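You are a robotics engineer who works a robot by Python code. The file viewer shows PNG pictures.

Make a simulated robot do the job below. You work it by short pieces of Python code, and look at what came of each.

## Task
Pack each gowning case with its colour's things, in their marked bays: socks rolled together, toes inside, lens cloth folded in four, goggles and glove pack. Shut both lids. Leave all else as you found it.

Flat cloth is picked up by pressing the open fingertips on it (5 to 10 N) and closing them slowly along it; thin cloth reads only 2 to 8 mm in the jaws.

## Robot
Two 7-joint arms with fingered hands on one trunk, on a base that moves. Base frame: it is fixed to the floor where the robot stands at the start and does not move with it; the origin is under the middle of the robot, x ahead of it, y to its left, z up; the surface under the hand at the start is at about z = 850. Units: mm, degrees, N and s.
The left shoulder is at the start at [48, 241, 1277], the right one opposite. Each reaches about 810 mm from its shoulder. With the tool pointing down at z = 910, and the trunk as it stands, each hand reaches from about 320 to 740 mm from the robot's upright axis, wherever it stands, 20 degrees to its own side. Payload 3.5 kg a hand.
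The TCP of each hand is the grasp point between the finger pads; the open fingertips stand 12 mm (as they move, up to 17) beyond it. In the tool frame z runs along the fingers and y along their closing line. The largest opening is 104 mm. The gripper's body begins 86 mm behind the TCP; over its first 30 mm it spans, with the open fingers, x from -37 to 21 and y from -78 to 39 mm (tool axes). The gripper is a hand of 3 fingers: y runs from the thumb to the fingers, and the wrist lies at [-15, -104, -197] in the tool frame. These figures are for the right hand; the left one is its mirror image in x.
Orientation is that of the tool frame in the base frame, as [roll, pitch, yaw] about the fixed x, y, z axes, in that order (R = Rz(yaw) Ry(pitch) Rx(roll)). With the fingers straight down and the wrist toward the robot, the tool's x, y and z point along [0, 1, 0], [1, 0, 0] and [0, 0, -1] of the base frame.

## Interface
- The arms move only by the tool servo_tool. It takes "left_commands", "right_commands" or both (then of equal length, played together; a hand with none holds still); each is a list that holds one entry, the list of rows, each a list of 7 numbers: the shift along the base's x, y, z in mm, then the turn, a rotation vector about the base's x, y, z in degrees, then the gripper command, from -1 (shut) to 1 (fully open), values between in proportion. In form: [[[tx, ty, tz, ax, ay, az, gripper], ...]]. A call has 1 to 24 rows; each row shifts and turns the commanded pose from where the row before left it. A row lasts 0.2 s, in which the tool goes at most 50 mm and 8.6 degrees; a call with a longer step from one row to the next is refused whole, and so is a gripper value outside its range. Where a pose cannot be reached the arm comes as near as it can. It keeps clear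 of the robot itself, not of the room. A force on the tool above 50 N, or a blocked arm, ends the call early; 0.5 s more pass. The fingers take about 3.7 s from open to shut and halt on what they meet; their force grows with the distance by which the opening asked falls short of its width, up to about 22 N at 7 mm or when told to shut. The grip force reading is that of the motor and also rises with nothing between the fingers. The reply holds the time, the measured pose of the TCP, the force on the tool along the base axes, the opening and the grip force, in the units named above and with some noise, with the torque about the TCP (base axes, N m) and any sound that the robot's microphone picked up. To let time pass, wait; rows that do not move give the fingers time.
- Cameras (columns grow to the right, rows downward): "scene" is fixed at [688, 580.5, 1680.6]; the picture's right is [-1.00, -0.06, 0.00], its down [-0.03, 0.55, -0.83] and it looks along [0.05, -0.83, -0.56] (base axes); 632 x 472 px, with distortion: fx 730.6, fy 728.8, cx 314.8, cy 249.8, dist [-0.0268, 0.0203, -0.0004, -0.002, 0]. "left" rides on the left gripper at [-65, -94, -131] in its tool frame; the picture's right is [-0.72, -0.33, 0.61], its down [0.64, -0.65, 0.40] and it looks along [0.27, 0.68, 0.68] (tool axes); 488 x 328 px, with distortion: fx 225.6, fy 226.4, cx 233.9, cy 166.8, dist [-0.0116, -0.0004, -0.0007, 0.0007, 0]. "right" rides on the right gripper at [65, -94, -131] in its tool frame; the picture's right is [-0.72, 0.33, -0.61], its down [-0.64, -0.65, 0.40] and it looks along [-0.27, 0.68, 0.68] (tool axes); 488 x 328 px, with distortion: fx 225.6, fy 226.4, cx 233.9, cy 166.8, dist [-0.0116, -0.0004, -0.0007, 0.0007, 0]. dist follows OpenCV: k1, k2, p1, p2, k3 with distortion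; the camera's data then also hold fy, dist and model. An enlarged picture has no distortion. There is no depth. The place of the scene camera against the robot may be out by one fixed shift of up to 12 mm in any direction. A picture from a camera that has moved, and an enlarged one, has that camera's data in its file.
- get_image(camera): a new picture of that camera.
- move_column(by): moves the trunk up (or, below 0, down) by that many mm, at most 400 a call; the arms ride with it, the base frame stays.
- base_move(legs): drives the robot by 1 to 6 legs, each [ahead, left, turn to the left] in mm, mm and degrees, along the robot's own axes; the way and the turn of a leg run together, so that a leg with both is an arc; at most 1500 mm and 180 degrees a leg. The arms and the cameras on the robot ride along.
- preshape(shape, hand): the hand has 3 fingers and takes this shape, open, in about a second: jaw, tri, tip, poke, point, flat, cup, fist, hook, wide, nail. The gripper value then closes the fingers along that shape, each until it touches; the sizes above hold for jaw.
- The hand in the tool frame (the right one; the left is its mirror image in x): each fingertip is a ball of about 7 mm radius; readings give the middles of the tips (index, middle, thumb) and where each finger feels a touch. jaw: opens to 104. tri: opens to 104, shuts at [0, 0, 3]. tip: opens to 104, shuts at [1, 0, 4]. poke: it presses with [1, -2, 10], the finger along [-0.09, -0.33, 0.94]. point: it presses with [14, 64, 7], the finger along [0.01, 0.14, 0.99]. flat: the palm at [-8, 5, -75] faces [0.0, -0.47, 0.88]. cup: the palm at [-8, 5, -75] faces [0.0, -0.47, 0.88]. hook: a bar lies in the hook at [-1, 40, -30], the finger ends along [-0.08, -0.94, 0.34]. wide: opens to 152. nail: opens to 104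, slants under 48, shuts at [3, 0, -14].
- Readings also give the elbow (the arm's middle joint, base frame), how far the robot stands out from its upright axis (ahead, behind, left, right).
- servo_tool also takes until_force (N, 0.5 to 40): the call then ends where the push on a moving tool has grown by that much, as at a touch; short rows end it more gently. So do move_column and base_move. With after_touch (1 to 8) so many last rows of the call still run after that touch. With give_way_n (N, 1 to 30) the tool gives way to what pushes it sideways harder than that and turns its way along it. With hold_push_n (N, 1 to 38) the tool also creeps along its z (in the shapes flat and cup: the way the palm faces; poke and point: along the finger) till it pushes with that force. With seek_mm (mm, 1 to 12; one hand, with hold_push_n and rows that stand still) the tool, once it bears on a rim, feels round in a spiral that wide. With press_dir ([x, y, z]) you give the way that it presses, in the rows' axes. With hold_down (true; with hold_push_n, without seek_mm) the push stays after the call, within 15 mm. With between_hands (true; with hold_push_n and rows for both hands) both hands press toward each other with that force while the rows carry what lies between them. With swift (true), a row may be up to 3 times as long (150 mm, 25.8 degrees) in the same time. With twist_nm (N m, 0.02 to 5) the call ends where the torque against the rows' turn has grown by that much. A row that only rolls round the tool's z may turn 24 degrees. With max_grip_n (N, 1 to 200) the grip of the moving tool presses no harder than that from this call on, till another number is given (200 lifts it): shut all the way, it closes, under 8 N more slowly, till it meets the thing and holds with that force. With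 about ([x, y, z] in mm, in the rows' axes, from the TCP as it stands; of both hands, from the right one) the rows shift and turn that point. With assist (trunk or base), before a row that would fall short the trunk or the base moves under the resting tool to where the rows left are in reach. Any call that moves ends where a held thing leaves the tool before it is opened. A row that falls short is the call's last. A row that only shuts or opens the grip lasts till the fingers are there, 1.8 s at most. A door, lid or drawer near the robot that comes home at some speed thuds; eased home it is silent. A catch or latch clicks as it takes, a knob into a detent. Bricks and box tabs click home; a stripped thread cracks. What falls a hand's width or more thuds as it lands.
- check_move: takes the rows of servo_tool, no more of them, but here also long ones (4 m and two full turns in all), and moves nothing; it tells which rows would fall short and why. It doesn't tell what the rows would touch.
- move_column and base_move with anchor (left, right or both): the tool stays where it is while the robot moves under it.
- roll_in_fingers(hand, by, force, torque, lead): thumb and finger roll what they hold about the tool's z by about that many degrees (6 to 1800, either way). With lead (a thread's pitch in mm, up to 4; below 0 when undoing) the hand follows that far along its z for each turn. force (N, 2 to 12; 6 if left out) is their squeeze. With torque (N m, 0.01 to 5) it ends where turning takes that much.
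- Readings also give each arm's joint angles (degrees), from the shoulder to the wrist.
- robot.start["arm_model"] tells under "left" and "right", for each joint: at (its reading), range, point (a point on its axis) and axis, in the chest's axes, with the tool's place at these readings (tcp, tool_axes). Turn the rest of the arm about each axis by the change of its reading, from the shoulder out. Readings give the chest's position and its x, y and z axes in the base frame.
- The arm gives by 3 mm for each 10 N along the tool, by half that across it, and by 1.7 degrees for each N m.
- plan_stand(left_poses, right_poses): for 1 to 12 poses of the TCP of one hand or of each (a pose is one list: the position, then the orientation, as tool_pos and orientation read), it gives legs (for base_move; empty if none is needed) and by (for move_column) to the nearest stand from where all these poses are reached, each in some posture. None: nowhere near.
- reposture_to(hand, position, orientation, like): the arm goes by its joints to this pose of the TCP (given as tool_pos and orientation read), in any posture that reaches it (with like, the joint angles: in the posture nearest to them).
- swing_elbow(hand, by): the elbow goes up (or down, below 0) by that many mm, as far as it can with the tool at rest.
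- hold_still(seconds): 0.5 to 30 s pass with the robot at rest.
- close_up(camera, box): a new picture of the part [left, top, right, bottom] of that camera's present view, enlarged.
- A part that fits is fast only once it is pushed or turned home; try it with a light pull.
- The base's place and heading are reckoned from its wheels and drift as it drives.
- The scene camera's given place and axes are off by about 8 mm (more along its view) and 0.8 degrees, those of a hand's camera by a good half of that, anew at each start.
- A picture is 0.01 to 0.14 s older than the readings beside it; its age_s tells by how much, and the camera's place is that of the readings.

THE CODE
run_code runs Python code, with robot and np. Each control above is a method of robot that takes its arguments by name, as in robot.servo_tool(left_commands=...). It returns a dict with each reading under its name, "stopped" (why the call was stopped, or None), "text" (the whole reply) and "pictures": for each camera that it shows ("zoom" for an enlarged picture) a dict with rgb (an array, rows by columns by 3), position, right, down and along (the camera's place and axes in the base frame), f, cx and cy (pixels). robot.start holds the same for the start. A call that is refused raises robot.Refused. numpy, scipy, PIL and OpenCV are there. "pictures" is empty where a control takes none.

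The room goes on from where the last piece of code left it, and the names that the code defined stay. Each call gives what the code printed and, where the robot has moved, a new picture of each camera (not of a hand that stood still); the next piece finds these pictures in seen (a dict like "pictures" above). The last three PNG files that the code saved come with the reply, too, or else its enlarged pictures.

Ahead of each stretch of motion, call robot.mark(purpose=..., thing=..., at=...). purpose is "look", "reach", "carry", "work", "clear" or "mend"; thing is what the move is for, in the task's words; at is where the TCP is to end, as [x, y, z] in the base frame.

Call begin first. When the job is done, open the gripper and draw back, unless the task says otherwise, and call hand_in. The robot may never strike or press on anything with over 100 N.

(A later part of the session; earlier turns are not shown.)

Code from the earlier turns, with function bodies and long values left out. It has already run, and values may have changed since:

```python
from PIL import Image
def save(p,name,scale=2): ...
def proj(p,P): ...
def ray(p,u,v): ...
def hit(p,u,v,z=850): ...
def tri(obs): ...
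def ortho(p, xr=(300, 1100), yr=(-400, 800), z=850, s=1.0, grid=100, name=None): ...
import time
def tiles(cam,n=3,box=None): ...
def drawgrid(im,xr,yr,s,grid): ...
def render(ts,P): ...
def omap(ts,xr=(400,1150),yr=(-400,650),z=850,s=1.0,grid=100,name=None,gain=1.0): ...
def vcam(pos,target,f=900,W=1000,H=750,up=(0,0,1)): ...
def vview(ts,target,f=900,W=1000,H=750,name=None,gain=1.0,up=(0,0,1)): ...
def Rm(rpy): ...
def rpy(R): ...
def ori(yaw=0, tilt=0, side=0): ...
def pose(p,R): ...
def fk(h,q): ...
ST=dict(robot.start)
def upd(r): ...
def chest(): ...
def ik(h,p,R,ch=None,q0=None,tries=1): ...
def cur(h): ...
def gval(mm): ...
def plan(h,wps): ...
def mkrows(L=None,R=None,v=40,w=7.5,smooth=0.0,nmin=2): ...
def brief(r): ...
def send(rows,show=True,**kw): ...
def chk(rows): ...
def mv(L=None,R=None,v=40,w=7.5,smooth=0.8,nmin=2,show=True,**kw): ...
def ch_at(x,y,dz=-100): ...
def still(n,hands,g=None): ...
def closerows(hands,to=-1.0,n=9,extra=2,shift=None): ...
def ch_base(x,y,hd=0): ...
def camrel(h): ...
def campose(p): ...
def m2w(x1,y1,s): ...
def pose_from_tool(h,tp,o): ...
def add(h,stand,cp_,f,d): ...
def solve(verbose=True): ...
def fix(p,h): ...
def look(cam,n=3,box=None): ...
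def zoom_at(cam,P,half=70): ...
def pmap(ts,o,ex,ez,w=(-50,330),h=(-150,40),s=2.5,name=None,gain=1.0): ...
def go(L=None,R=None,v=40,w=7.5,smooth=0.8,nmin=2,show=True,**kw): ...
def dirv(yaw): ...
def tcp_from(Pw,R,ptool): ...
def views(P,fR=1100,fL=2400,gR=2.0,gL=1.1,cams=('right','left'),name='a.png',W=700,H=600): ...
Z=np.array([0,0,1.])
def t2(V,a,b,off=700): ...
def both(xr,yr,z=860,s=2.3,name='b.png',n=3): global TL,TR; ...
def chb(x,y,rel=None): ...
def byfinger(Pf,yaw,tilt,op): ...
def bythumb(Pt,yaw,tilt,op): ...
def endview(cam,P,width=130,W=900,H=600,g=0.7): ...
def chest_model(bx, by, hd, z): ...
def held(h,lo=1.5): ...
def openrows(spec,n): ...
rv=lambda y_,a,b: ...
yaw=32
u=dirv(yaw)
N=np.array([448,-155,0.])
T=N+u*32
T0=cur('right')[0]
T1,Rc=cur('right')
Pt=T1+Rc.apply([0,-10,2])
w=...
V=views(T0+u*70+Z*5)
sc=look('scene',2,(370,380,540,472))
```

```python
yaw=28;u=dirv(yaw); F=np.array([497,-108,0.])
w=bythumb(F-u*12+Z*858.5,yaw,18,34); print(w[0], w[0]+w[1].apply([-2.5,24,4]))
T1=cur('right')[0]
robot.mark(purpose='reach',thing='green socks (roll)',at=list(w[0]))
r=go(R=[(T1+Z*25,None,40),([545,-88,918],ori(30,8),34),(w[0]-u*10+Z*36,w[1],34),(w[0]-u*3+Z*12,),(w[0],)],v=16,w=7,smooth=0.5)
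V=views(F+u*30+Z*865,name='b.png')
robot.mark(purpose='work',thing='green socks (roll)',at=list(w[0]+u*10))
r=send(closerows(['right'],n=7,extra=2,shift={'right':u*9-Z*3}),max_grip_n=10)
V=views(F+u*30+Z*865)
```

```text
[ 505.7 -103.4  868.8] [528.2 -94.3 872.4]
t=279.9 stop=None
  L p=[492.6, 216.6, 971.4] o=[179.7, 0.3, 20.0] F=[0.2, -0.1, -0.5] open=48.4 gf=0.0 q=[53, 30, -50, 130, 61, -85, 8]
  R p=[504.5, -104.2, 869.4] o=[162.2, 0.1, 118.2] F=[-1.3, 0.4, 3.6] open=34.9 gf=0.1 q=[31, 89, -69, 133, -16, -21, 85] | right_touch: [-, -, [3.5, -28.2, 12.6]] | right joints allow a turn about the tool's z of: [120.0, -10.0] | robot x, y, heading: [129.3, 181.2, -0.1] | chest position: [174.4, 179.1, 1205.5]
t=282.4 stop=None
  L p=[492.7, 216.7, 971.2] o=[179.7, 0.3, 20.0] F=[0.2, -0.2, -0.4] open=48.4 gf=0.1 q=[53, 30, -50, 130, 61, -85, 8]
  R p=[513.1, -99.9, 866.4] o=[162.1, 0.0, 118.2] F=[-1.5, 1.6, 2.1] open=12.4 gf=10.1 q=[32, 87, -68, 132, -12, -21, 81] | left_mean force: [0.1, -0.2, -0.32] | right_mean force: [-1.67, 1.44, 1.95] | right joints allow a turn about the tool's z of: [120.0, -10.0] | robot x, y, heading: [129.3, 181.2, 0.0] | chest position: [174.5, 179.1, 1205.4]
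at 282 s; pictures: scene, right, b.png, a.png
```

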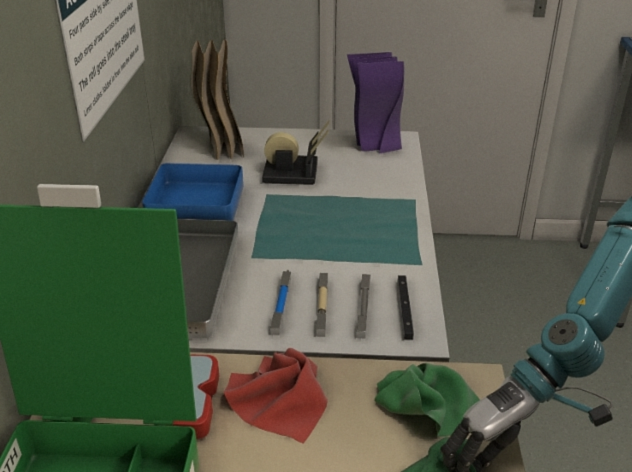

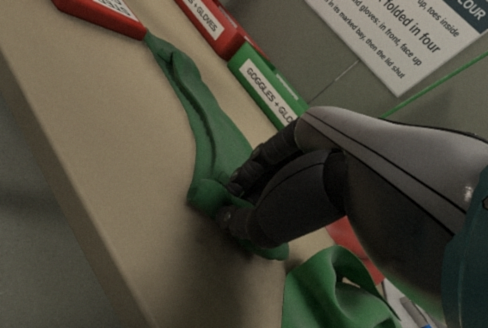

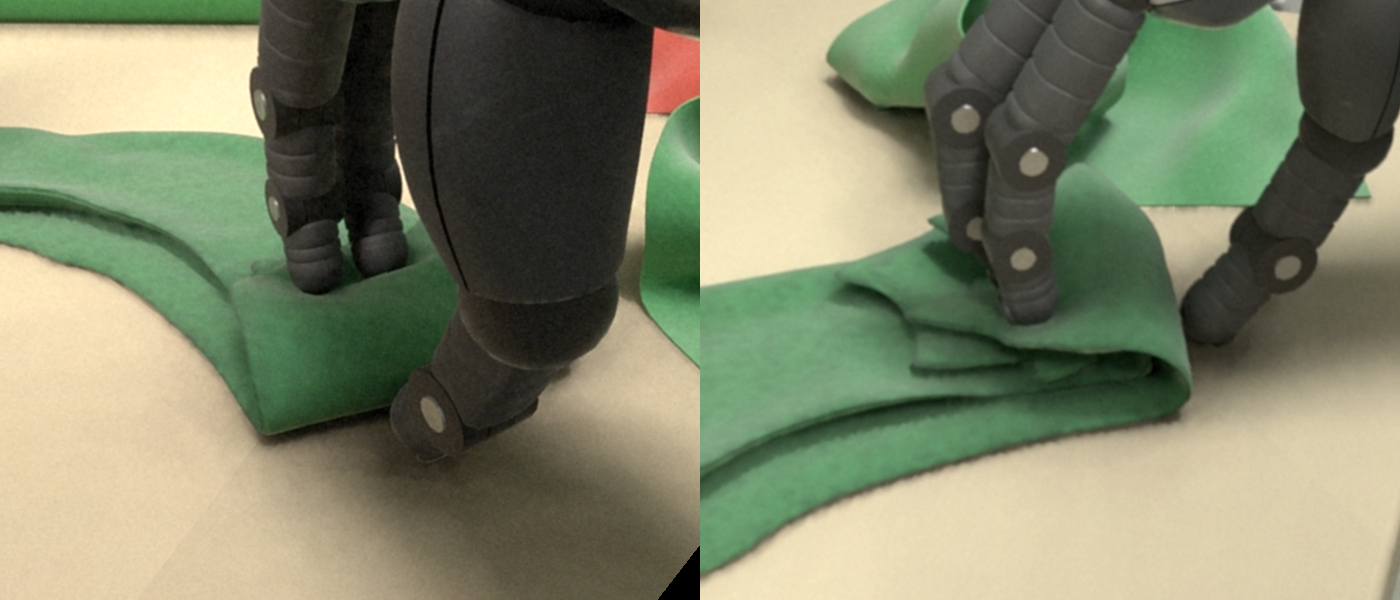

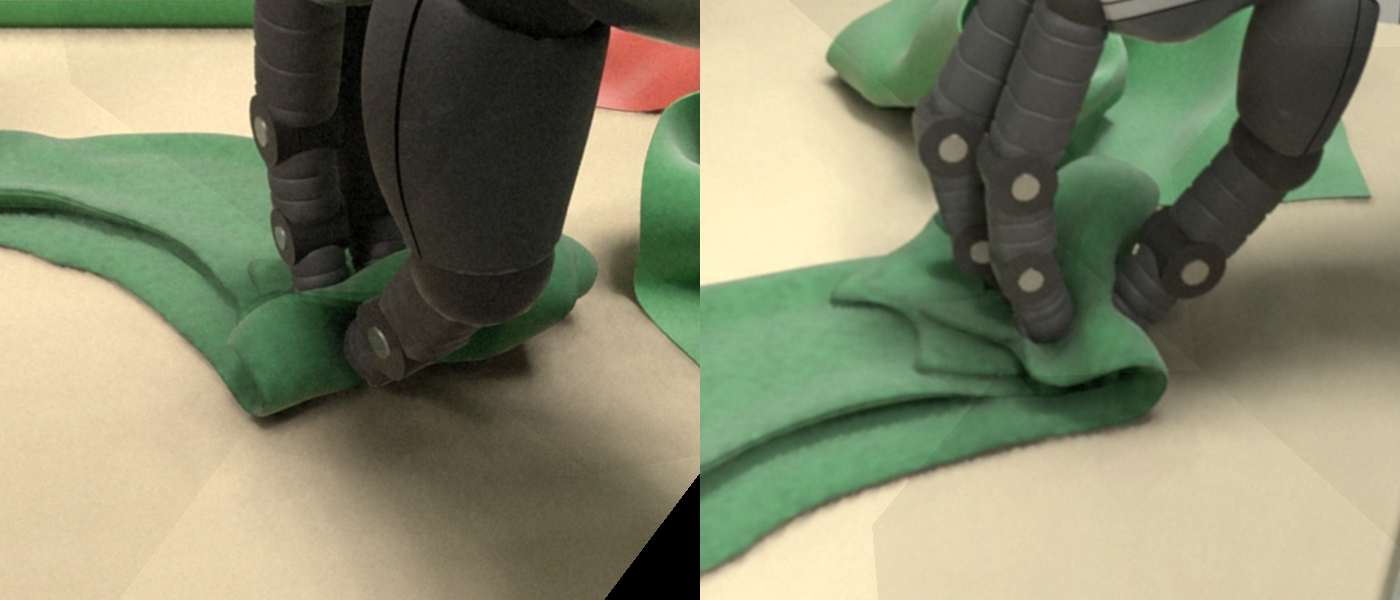

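```python
T0=cur('right')[0]
arc=[(4,19,8,28),(22,39,-12,31),(50,41,-34,36),(76,21,-52,41)]
robot.mark(purpose='work',thing='green socks (roll)',at=list(T0+dirv(36)*76+Z*21))
r=go(R=[(T0+dirv((31+y_)/2)*a+Z*b,ori(y_,t)) for a,b,t,y_ in arc],v=12,w=6)
V=views(T0+dirv(36)*62+Z*5)
```

```text
t=285.5 stop=None
  L p=[492.7, 216.4, 971.3] o=[179.7, 0.3, 19.9] F=[0.5, 0.1, -0.4] open=48.4 gf=0.1 q=[53, 30, -50, 130, 61, -85, 8]
  R p=[574.7, -54.5, 887.0] o=[-127.9, 0.2, 131.0] F=[0.0, -3.3, 0.5] open=7.6 gf=10.0 q=[75, 31, -77, 81, 73, -103, 7] | right joints allow a turn about the tool's z of: [120.0, -60.0] | robot x, y, heading: [129.3, 181.2, -0.1] | chest position: [174.6, 178.9, 1205.5]
at 285 s; pictures: scene, right, a.png
```

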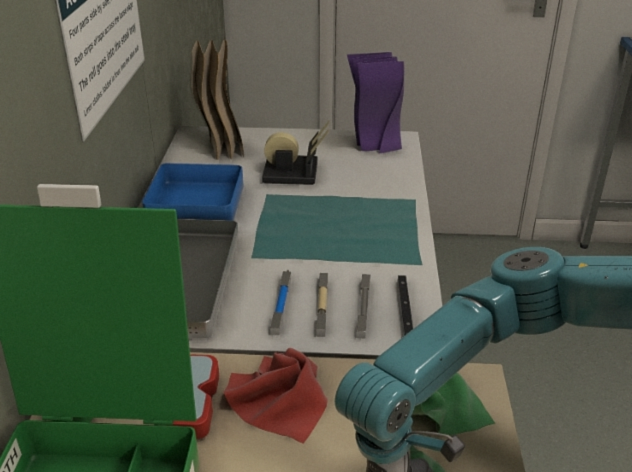

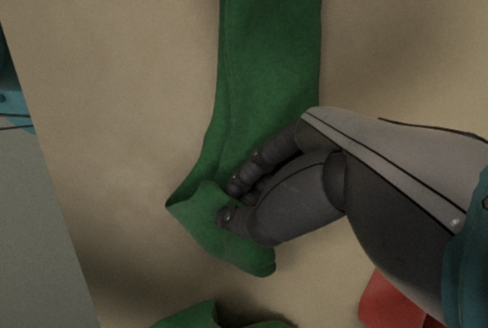

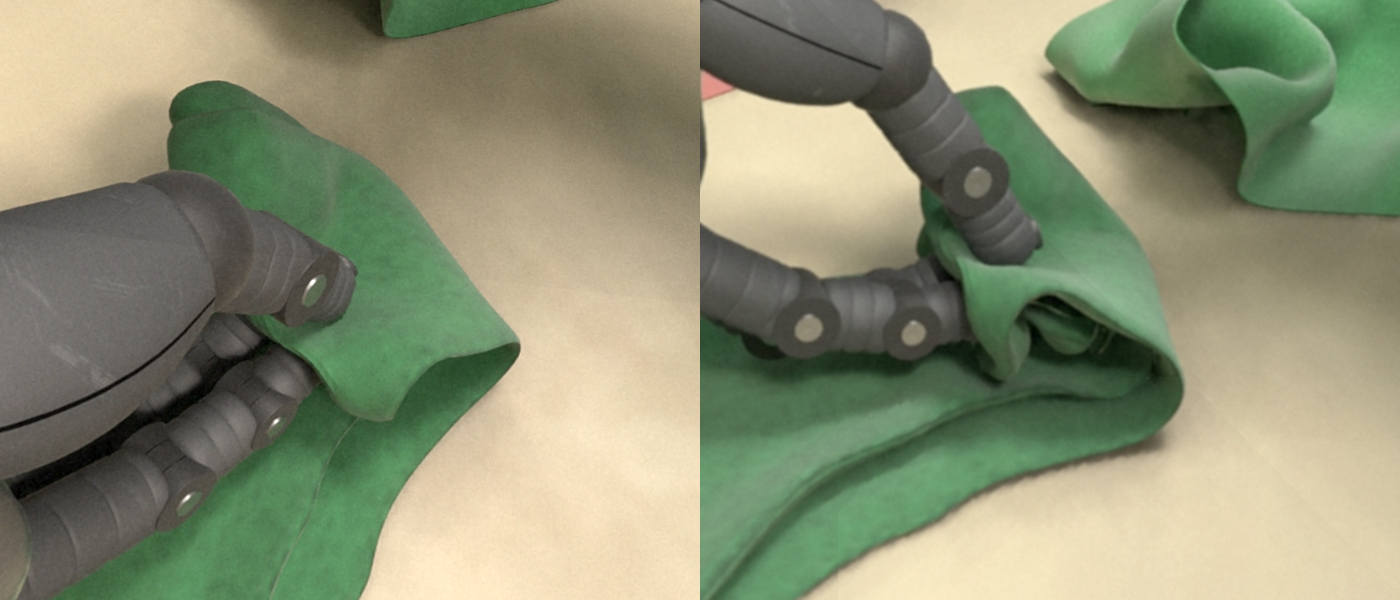

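```python
yaw=42;u=dirv(yaw)
T1,Rc=cur('right'); r=go(R=[(T1+u*10-Z*1,)],v=10,show=False)
T1,Rc=cur('right'); Pt=T1+Rc.apply([0,-11,2]); print(Pt)
Pt[2]=0
w=[bythumb(Pt+u*1+Z*895,yaw,-43,22),bythumb(Pt+u*3+Z*888,yaw,-22,36),bythumb(Pt+u*4+Z*878,yaw,-9,42)]
for a in w: print(a[0]+a[1].apply([-2.5,(a[2]+14)/2,4]))
r=go(R=w,v=6,w=5,nmin=9,max_grip_n=200,show=False)
T1=cur('right')[0]
r=go(R=[(T1+Z*18,),(T1-u*30+Z*42,ori(yaw+3,3),48)],v=14)
V=views(Pt+Z*868); both((480,720),(-140,120),z=865,s=2.6)
```

```text
[576.  -53.5 893.8]
[597.5 -37.6 869.7]
[614.1 -22.6 868.3]
[621.6 -15.8 868.3]
t=290.2 stop=None
  L p=[492.7, 216.6, 971.2] o=[179.7, 0.3, 20.0] F=[0.1, -0.3, -0.1] open=48.4 gf=0.1 q=[53, 30, -50, 130, 61, -85, 8]
  R p=[577.5, -51.9, 918.3] o=[176.6, 0.0, 134.7] F=[-1.1, 0.8, 0.0] open=47.1 gf=0.2 q=[55, 68, -61, 120, 69, -47, 5] | right joints allow a turn about the tool's z of: [140.0, -190.0] | robot x, y, heading: [129.3, 181.2, 0.0] | chest position: [174.3, 179.0, 1206.2]
at 290 s; pictures: scene, right, a.png, b.png
```

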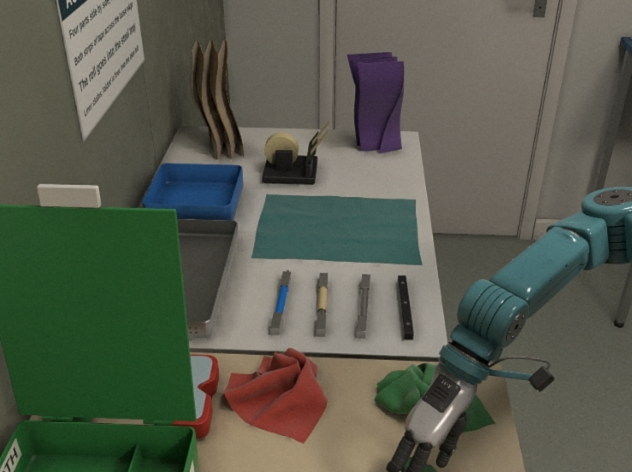

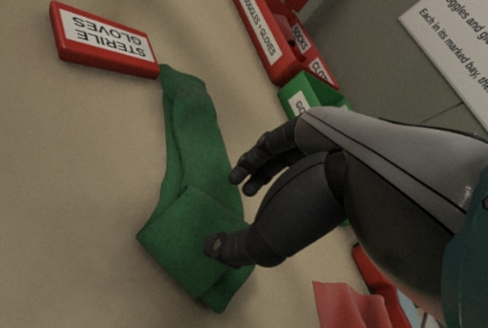

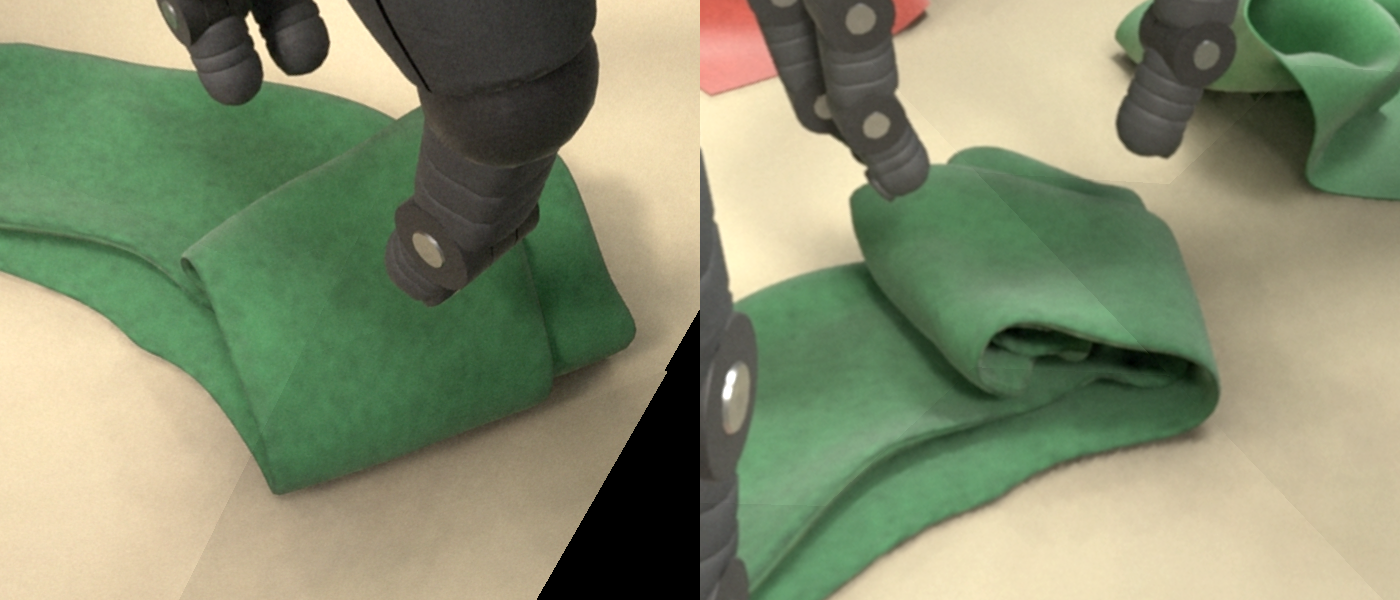

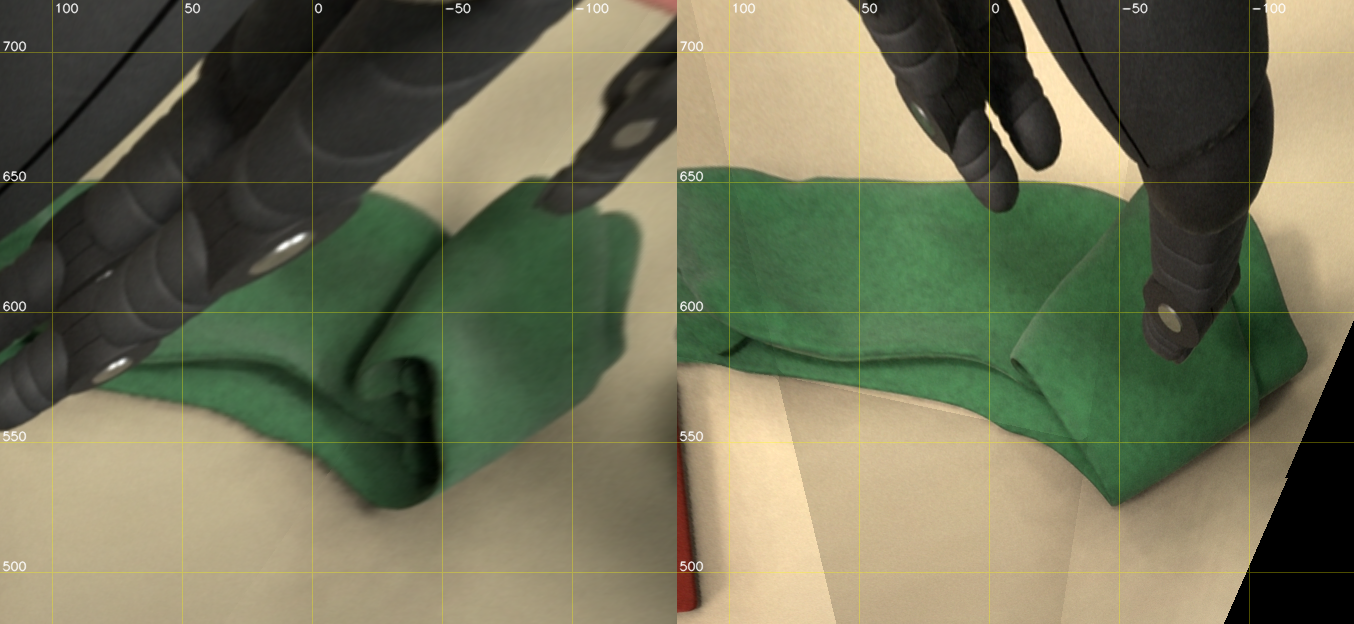

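```python
yaw=38;u=dirv(yaw); F=np.array([553,-82,0.])
w=bythumb(F-u*12+Z*858.5,yaw,21,38); print(w[0], w[0]+w[1].apply([-2.5,26,4]))
robot.mark(purpose='reach',thing='green socks (roll)',at=list(w[0]))
r=go(R=[(w[0]-u*6+Z*38,w[1],38),(w[0]-u*3+Z*12,),(w[0],)],v=14,w=7,smooth=0.5)
robot.mark(purpose='work',thing='green socks (roll)',at=[610,0,888])
r=send(closerows(['right'],n=7,extra=2,shift={'right':u*10-Z*3}),max_grip_n=10)
V=views(F+u*30+Z*868,name='b.png')
held('right',6)
T0=cur('right')[0]
r=go(R=[(T0+u*4+Z*20,ori(40,10)),([585,-50,909],ori(50,-12)),([601,-25,910],ori(65,-34)),([610,0,889],ori(78,-53))],v=12,w=6)
V=views([607,-10,875])
```

```text
[561.8 -75.1 870.6] [583.6 -61.2 876.2]
t=291.9 stop=None
  L p=[492.6, 216.6, 971.4] o=[179.7, 0.3, 20.0] F=[0.4, -0.8, -0.7] open=48.4 gf=0.1 q=[53, 30, -50, 130, 61, -85, 8]
  R p=[561.4, -74.9, 871.4] o=[159.4, -0.1, 128.4] F=[-1.5, 1.5, 2.3] open=36.8 gf=0.0 q=[32, 78, -58, 121, 36, -12, 28] | right_touch: [-, -, [2.5, -30.2, 11.8]] | right joints allow a turn about the tool's z of: [110.0, 0.0] | robot x, y, heading: [129.3, 181.2, -0.1] | chest position: [174.2, 179.1, 1206.2]
t=294.2 stop=None
  L p=[492.7, 216.6, 971.2] o=[179.7, 0.3, 20.0] F=[0.4, -0.5, -0.3] open=48.4 gf=0.1 q=[53, 30, -50, 130, 61, -85, 8]
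  R p=[569.1, -68.9, 868.2] o=[159.4, -0.1, 128.3] F=[-2.0, 1.3, 2.9] open=14.5 gf=10.1 q=[33, 76, -59, 120, 37, -13, 27] | left_mean force: [0.48, -0.43, -0.43] | right_mean force: [-1.9, 1.03, 2.62] | right joints allow a turn about the tool's z of: [110.0, 0.0] | robot x, y, heading: [129.3, 181.2, 0.0] | chest position: [174.3, 179.0, 1206.2]
t=298.4 stop=None
  L p=[492.9, 216.7, 971.2] o=[179.7, 0.3, 20.0] F=[0.6, -0.1, -0.1] open=48.4 gf=0.0 q=[53, 30, -50, 130, 61, -85, 8]
  R p=[609.7, 0.0, 888.1] o=[-127.1, 0.1, 168.1] F=[-1.2, -2.1, 0.4] open=8.8 gf=9.8 q=[81, 19, -87, 77, 70, -99, -19] | right joints allow a turn about the tool's z of: [70.0, -50.0] | robot x, y, heading: [129.3, 181.2, -0.1] | chest position: [174.6, 179.2, 1206.0]
at 299 s; pictures: scene, right, b.png, a.png
```

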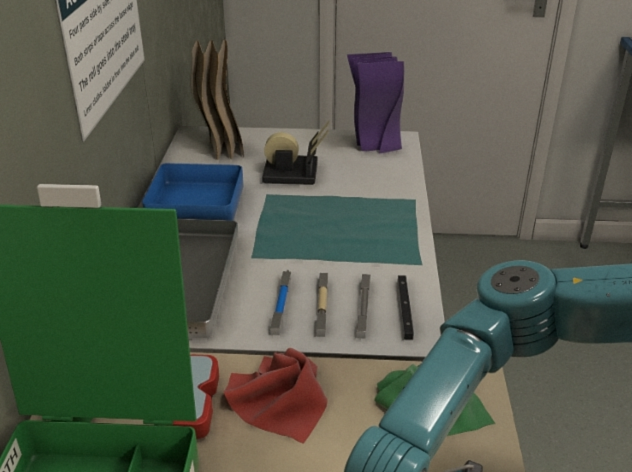

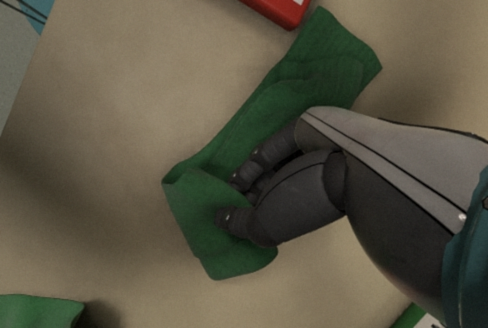

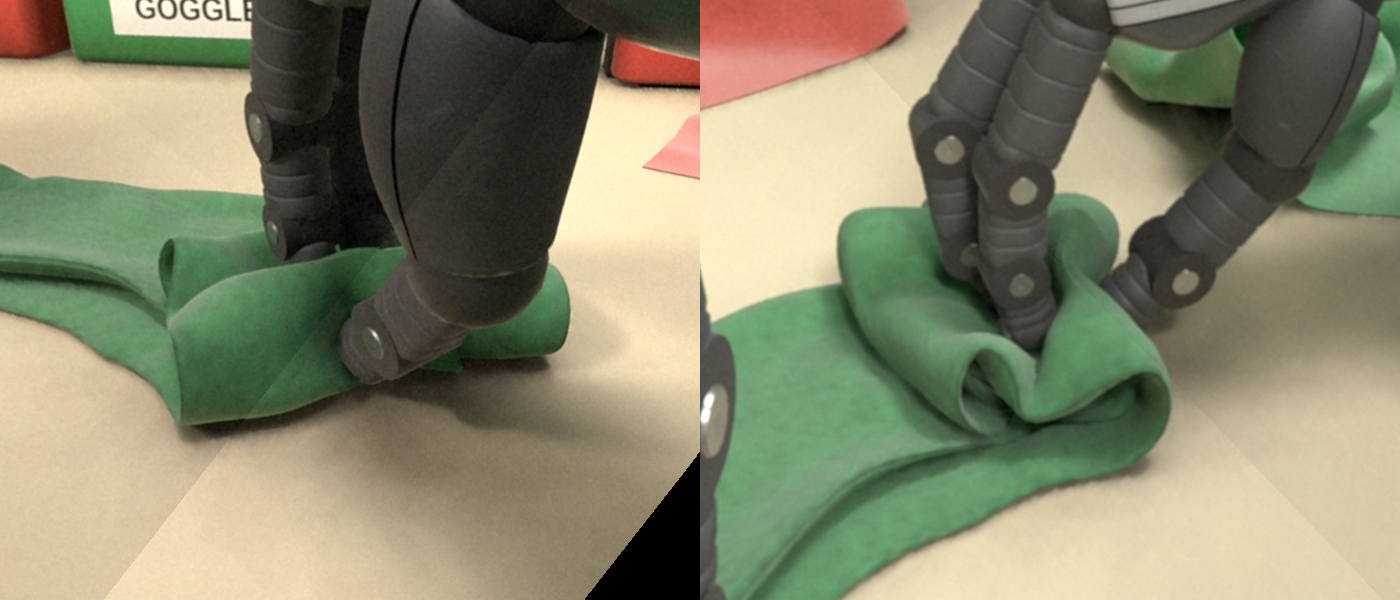

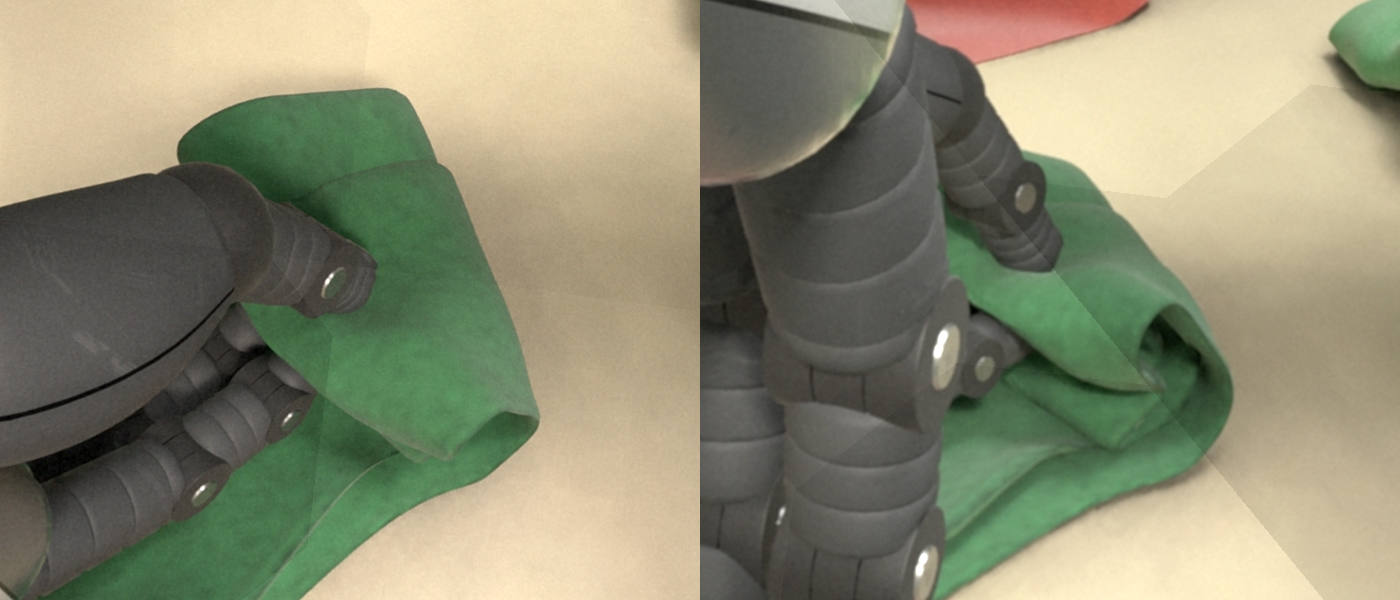

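```python
print('B',hit(V['left'],1110-700,447,z=858),hit(V['left'],1005-700,378,z=862))
print('A',t2(V,(452,457),(1150,388)),'fold',t2(V,(537,425),(1233,395)))
for uv in ((440,165),(400,92),(180,150),(480,280)): print(uv,hit(V['right'],*uv,z=878))
a=endview('left',[585,-10,870],110); Image.fromarray(a['rgb']).save('a.png')
```

```text
B [574.8  12.3 858. ] [607.6   8.1 862. ]
A ([566.3, 8.0, 875.6], 0.8) fold ([555.6, -12.9, 866.1], 1.4)
(440, 165) [611.3 -54.6 878. ]
(400, 92) [634.1 -68.6 878. ]
(180, 150) [668.9 -17.1 878. ]
(480, 280) [584.3 -32.1 878. ]
at 303 s; pictures: a.png
```

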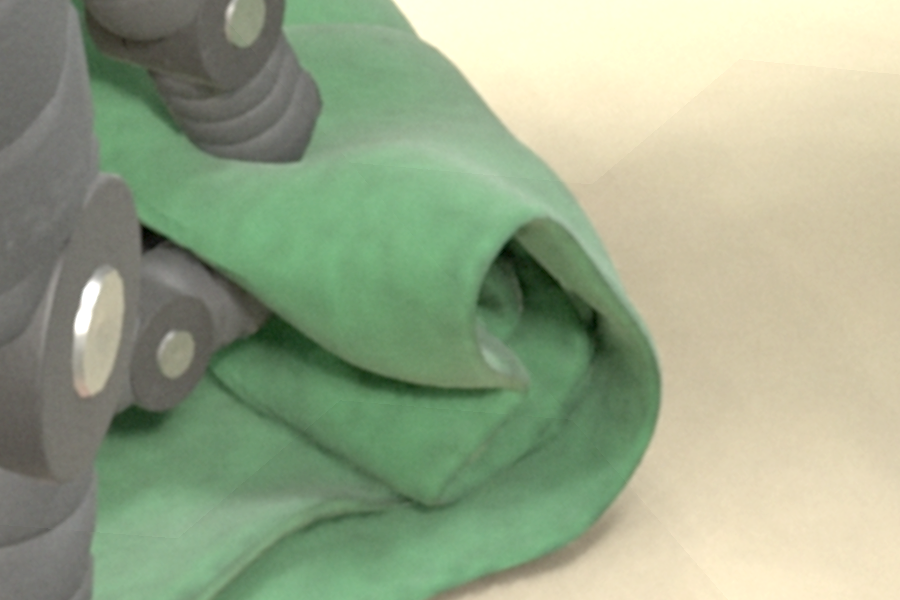

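```python
robot.mark(purpose='mend',thing='green socks (roll)',at=[611,5,925])
r=go(R=[([611,4,925],ori(78,-45))],L=[([470,235,960],ori(-48),48)],v=12,w=5)
time.sleep(1.0)
a=endview('left',[595,-5,890],150,W=900,H=750); b=endview('right',[600,-5,890],150,W=600,H=750); Image.fromarray(np.hstack([a['rgb'],b['rgb']])).save('a.png')
```

```text
t=304.9 stop=None
  L p=[470.3, 234.2, 960.6] o=[-179.9, 0.0, 42.3] F=[0.0, -0.6, -0.1] open=48.4 gf=0.1 q=[48, 31, -52, 142, 43, -94, 33]
  R p=[611.7, 3.5, 925.6] o=[-134.9, 0.1, 167.9] F=[-0.8, -1.8, -0.2] open=8.8 gf=9.7 q=[84, 24, -83, 84, 75, -97, -18] | left joints allow a turn about the tool's z of: [230.0, 0.0] | right joints allow a turn about the tool's z of: [150.0, -60.0] | robot x, y, heading: [129.3, 181.2, 0.0] | chest position: [174.7, 178.9, 1205.4]
at 305 s; pictures: scene, right, left, a.png
```

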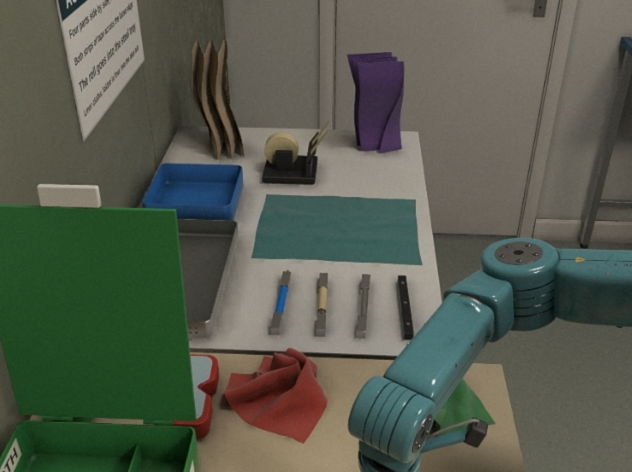

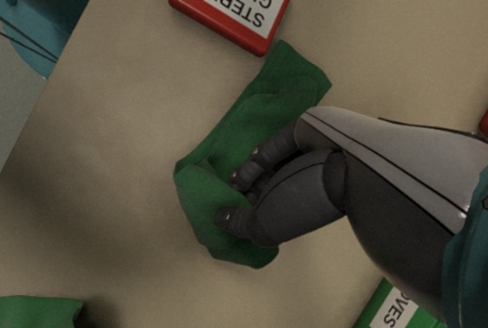

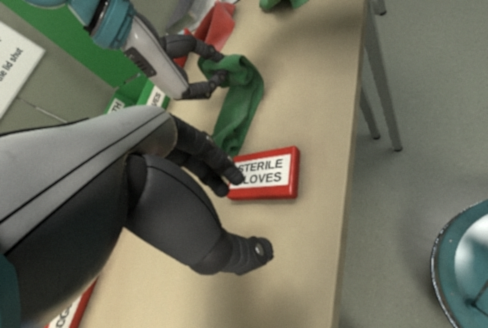

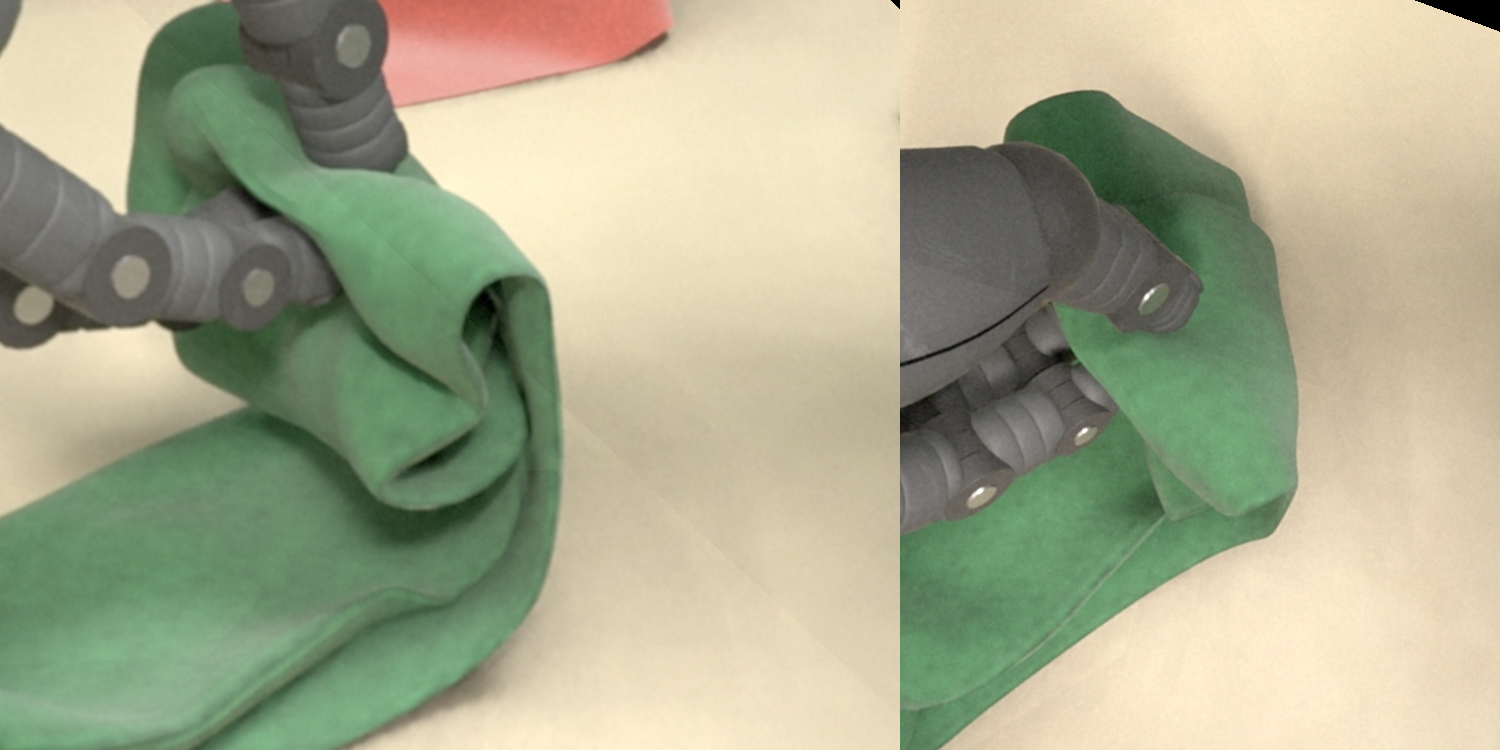

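```python
print(cur('right'), cur('left'))
print(ST.keys() if isinstance(ST,dict) else ST)
V=views([612,20,890],'v.png')
```

```text
(array([611.7,   3.5, 925.6]), Rotation.from_matrix(array([[-1. ,  0.1, -0.1],
                            [ 0.2,  0.7, -0.7],
                            [-0. , -0.7, -0.7]]))) (array([470.3, 234.2, 960.6]), Rotation.from_matrix(array([[ 0.7,  0.7, -0. ],
                            [ 0.7, -0.7,  0. ],
                            [-0. , -0. , -1. ]])))
dict_keys(['stopped', 'text', 'clock', 'left_tool_pos', 'left_orientation', 'left_force', 'left_moment', 'left_opening', 'left_grip_force', 'left_shape', 'left_fingertips', 'left_joint angles', 'left_elbow', 'right_tool_pos', 'right_orientation', 'right_force', 'right_moment', 'right_opening', 'right_grip_force', 'right_shape', 'right_fingertips', 'right_joint angles', 'right_elbow', 'trunk travel left (down, up)', 'robot x, y, heading', 'stands out', 'chest position', 'chest axes', 'pictures', 'arm_model', "left joints allow a turn about the tool's z of", "right joints allow a turn about the tool's z of", 'left_mean force', 'right_mean force', 'left hand out of reach, approached as far as the arm can', 'right_touch', 'left_touch', 'stopped in row 4 (left hand)'])
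at 305 s; pictures: a.png
```

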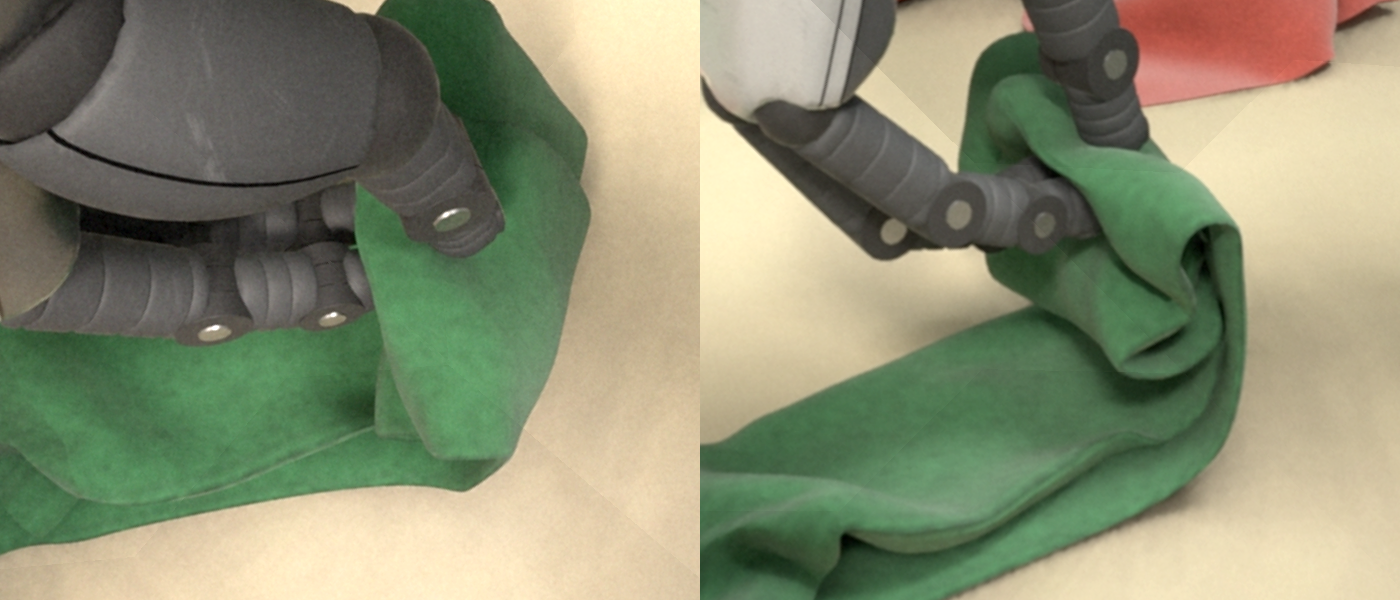

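```python
robot.mark(purpose='work',thing='green socks',at=[612,42,889])
r=go(R=[([612,8,908],ori(80,-47),None),([612,24,897],ori(83,-50),None),([612,42,890],ori(85,-53),None)],v=9)
V=views([612,30,875],name='a.png')
```

```text
t=306.8 stop=None
  L p=[470.4, 234.3, 960.7] o=[-179.9, 0.0, 42.3] F=[0.4, -0.4, -0.4] open=48.4 gf=0.1 q=[48, 31, -52, 142, 43, -94, 33]
  R p=[611.7, 42.8, 889.7] o=[-127.1, 0.1, 175.3] F=[-0.3, -2.0, -0.9] open=8.8 gf=9.8 q=[82, 12, -89, 75, 70, -98, -22] | right joints allow a turn about the tool's z of: [70.0, -50.0] | robot x, y, heading: [129.3, 181.2, 0.0] | chest position: [174.7, 179.0, 1205.4]
at 307 s; pictures: scene, right, a.png
```

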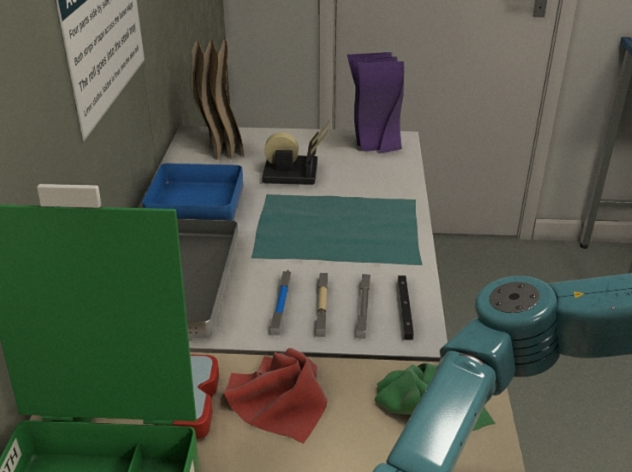

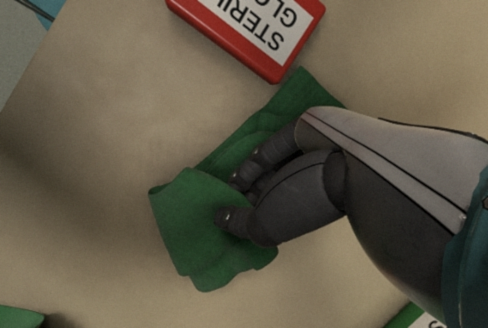

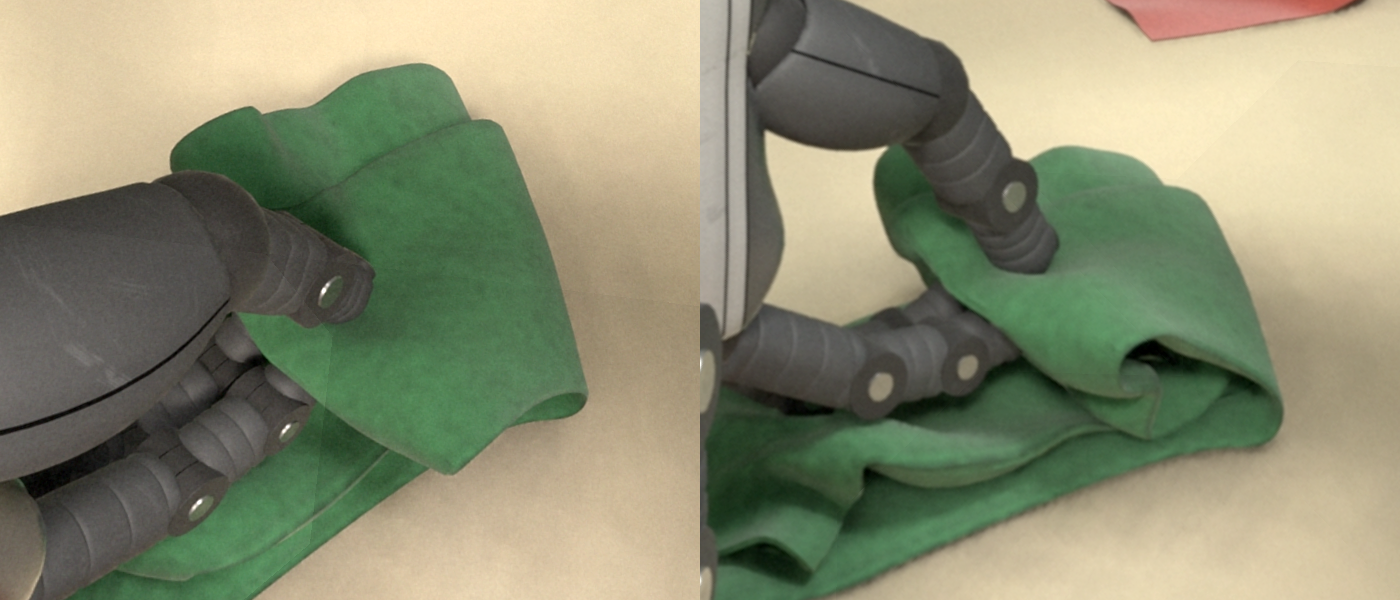

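```python
v=endview('left',[580,30,872],width=120,W=1000,H=700); Image.fromarray(v['rgb']).save('e.png')
both((480,720),(-60,220),z=860,s=2.4)
print(ST['right_fingertips'])
```

```text
[[6.1, 8.1, 2.9], [-9.5, 10.0, 3.4], [0.6, -9.2, 2.4]]
at 307 s; pictures: e.png, b.png
```

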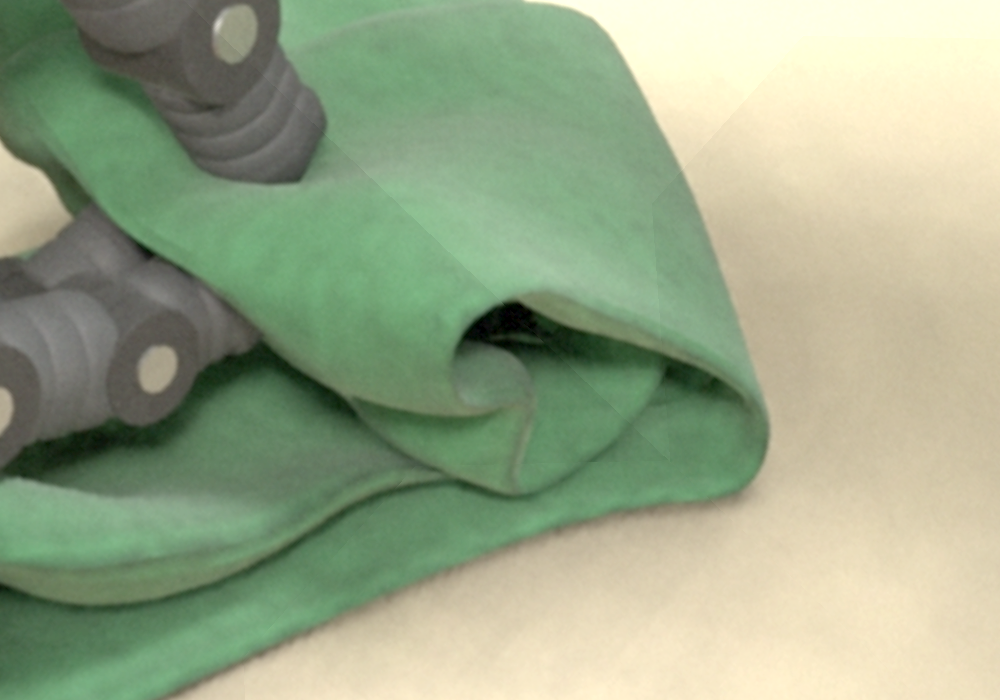

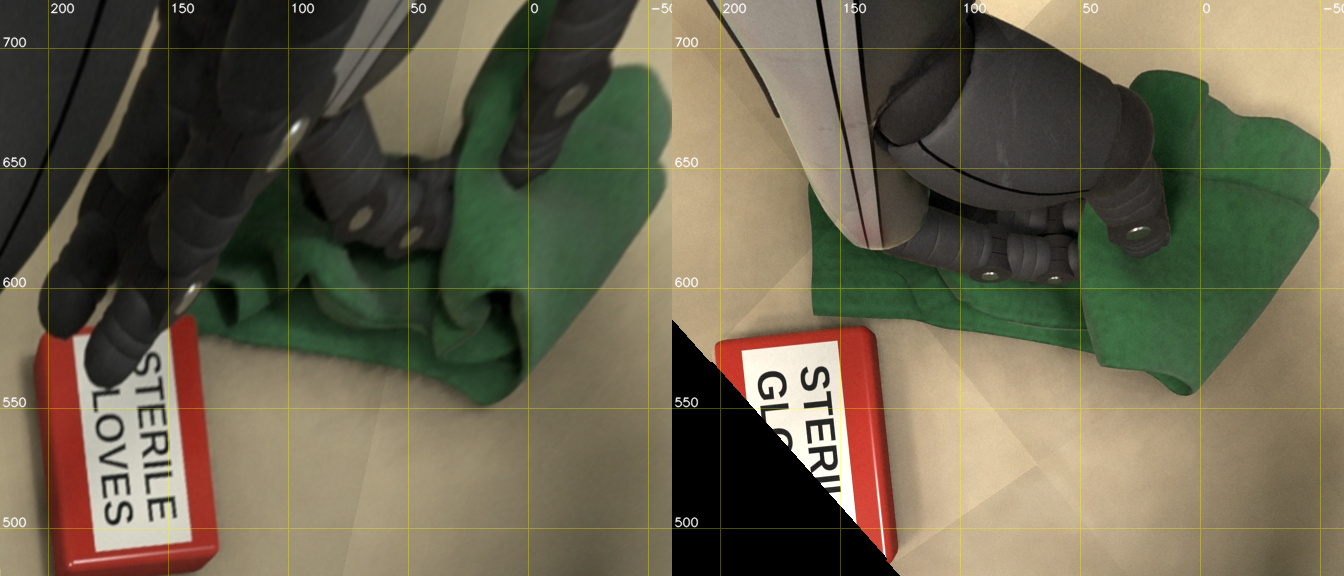

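```python
robot.mark(purpose='work',thing='green socks',at=[612,40,905])
wp=[bythumb([611,40,889],85,-46,14),bythumb([611,40,884],85,-26,21),bythumb([611,39,884],85,-12,31)]
for w_ in wp: 
    print(w_[0].round(1), (w_[0]+w_[1].apply([-2.5,(w_[2]+14)/2,4])).round(1))
r=go(R=wp,v=7,w=6)
r=go(R=[bythumb([611,36,896],85,-4,38),bythumb([611,20,915],83,8,52)],v=12,w=6)
V=views([612,30,875],name='a.png')
both((480,720),(-60,220),z=865,s=2.4)
```

```text
[612.   51.8 881. ] [615.1  58.4 868.2]
[612.5  57.  879. ] [616.2  70.7 867.8]
[613.   61.5 882.3] [617.3  82.4 873.7]
t=308.9 stop=None
  L p=[470.4, 234.3, 960.7] o=[-179.9, 0.0, 42.3] F=[0.4, -0.8, -0.4] open=48.4 gf=0.2 q=[48, 31, -52, 142, 43, -94, 33]
  R p=[613.2, 60.7, 882.9] o=[-168.0, -0.2, 174.6] F=[0.1, -0.4, 0.3] open=31.2 gf=0.0 q=[71, 34, -72, 91, 82, -71, -33] | right joints allow a turn about the tool's z of: [110.0, -130.0] | robot x, y, heading: [129.3, 181.2, 0.0] | chest position: [174.7, 178.8, 1205.1]
t=310.4 stop=None
  L p=[470.4, 234.5, 960.6] o=[-179.9, 0.0, 42.3] F=[0.5, -0.8, -0.3] open=48.4 gf=0.0 q=[48, 31, -52, 142, 43, -94, 33]
  R p=[614.8, 52.0, 922.0] o=[172.1, 0.1, 173.4] F=[-0.8, 0.4, -0.2] open=50.9 gf=0.1 q=[63, 44, -60, 95, 97, -62, -45] | right joints allow a turn about the tool's z of: [190.0, -140.0] | robot x, y, heading: [129.3, 181.2, 0.0] | chest position: [174.8, 179.1, 1205.1]
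at 310 s; pictures: scene, right, a.png, b.png
```

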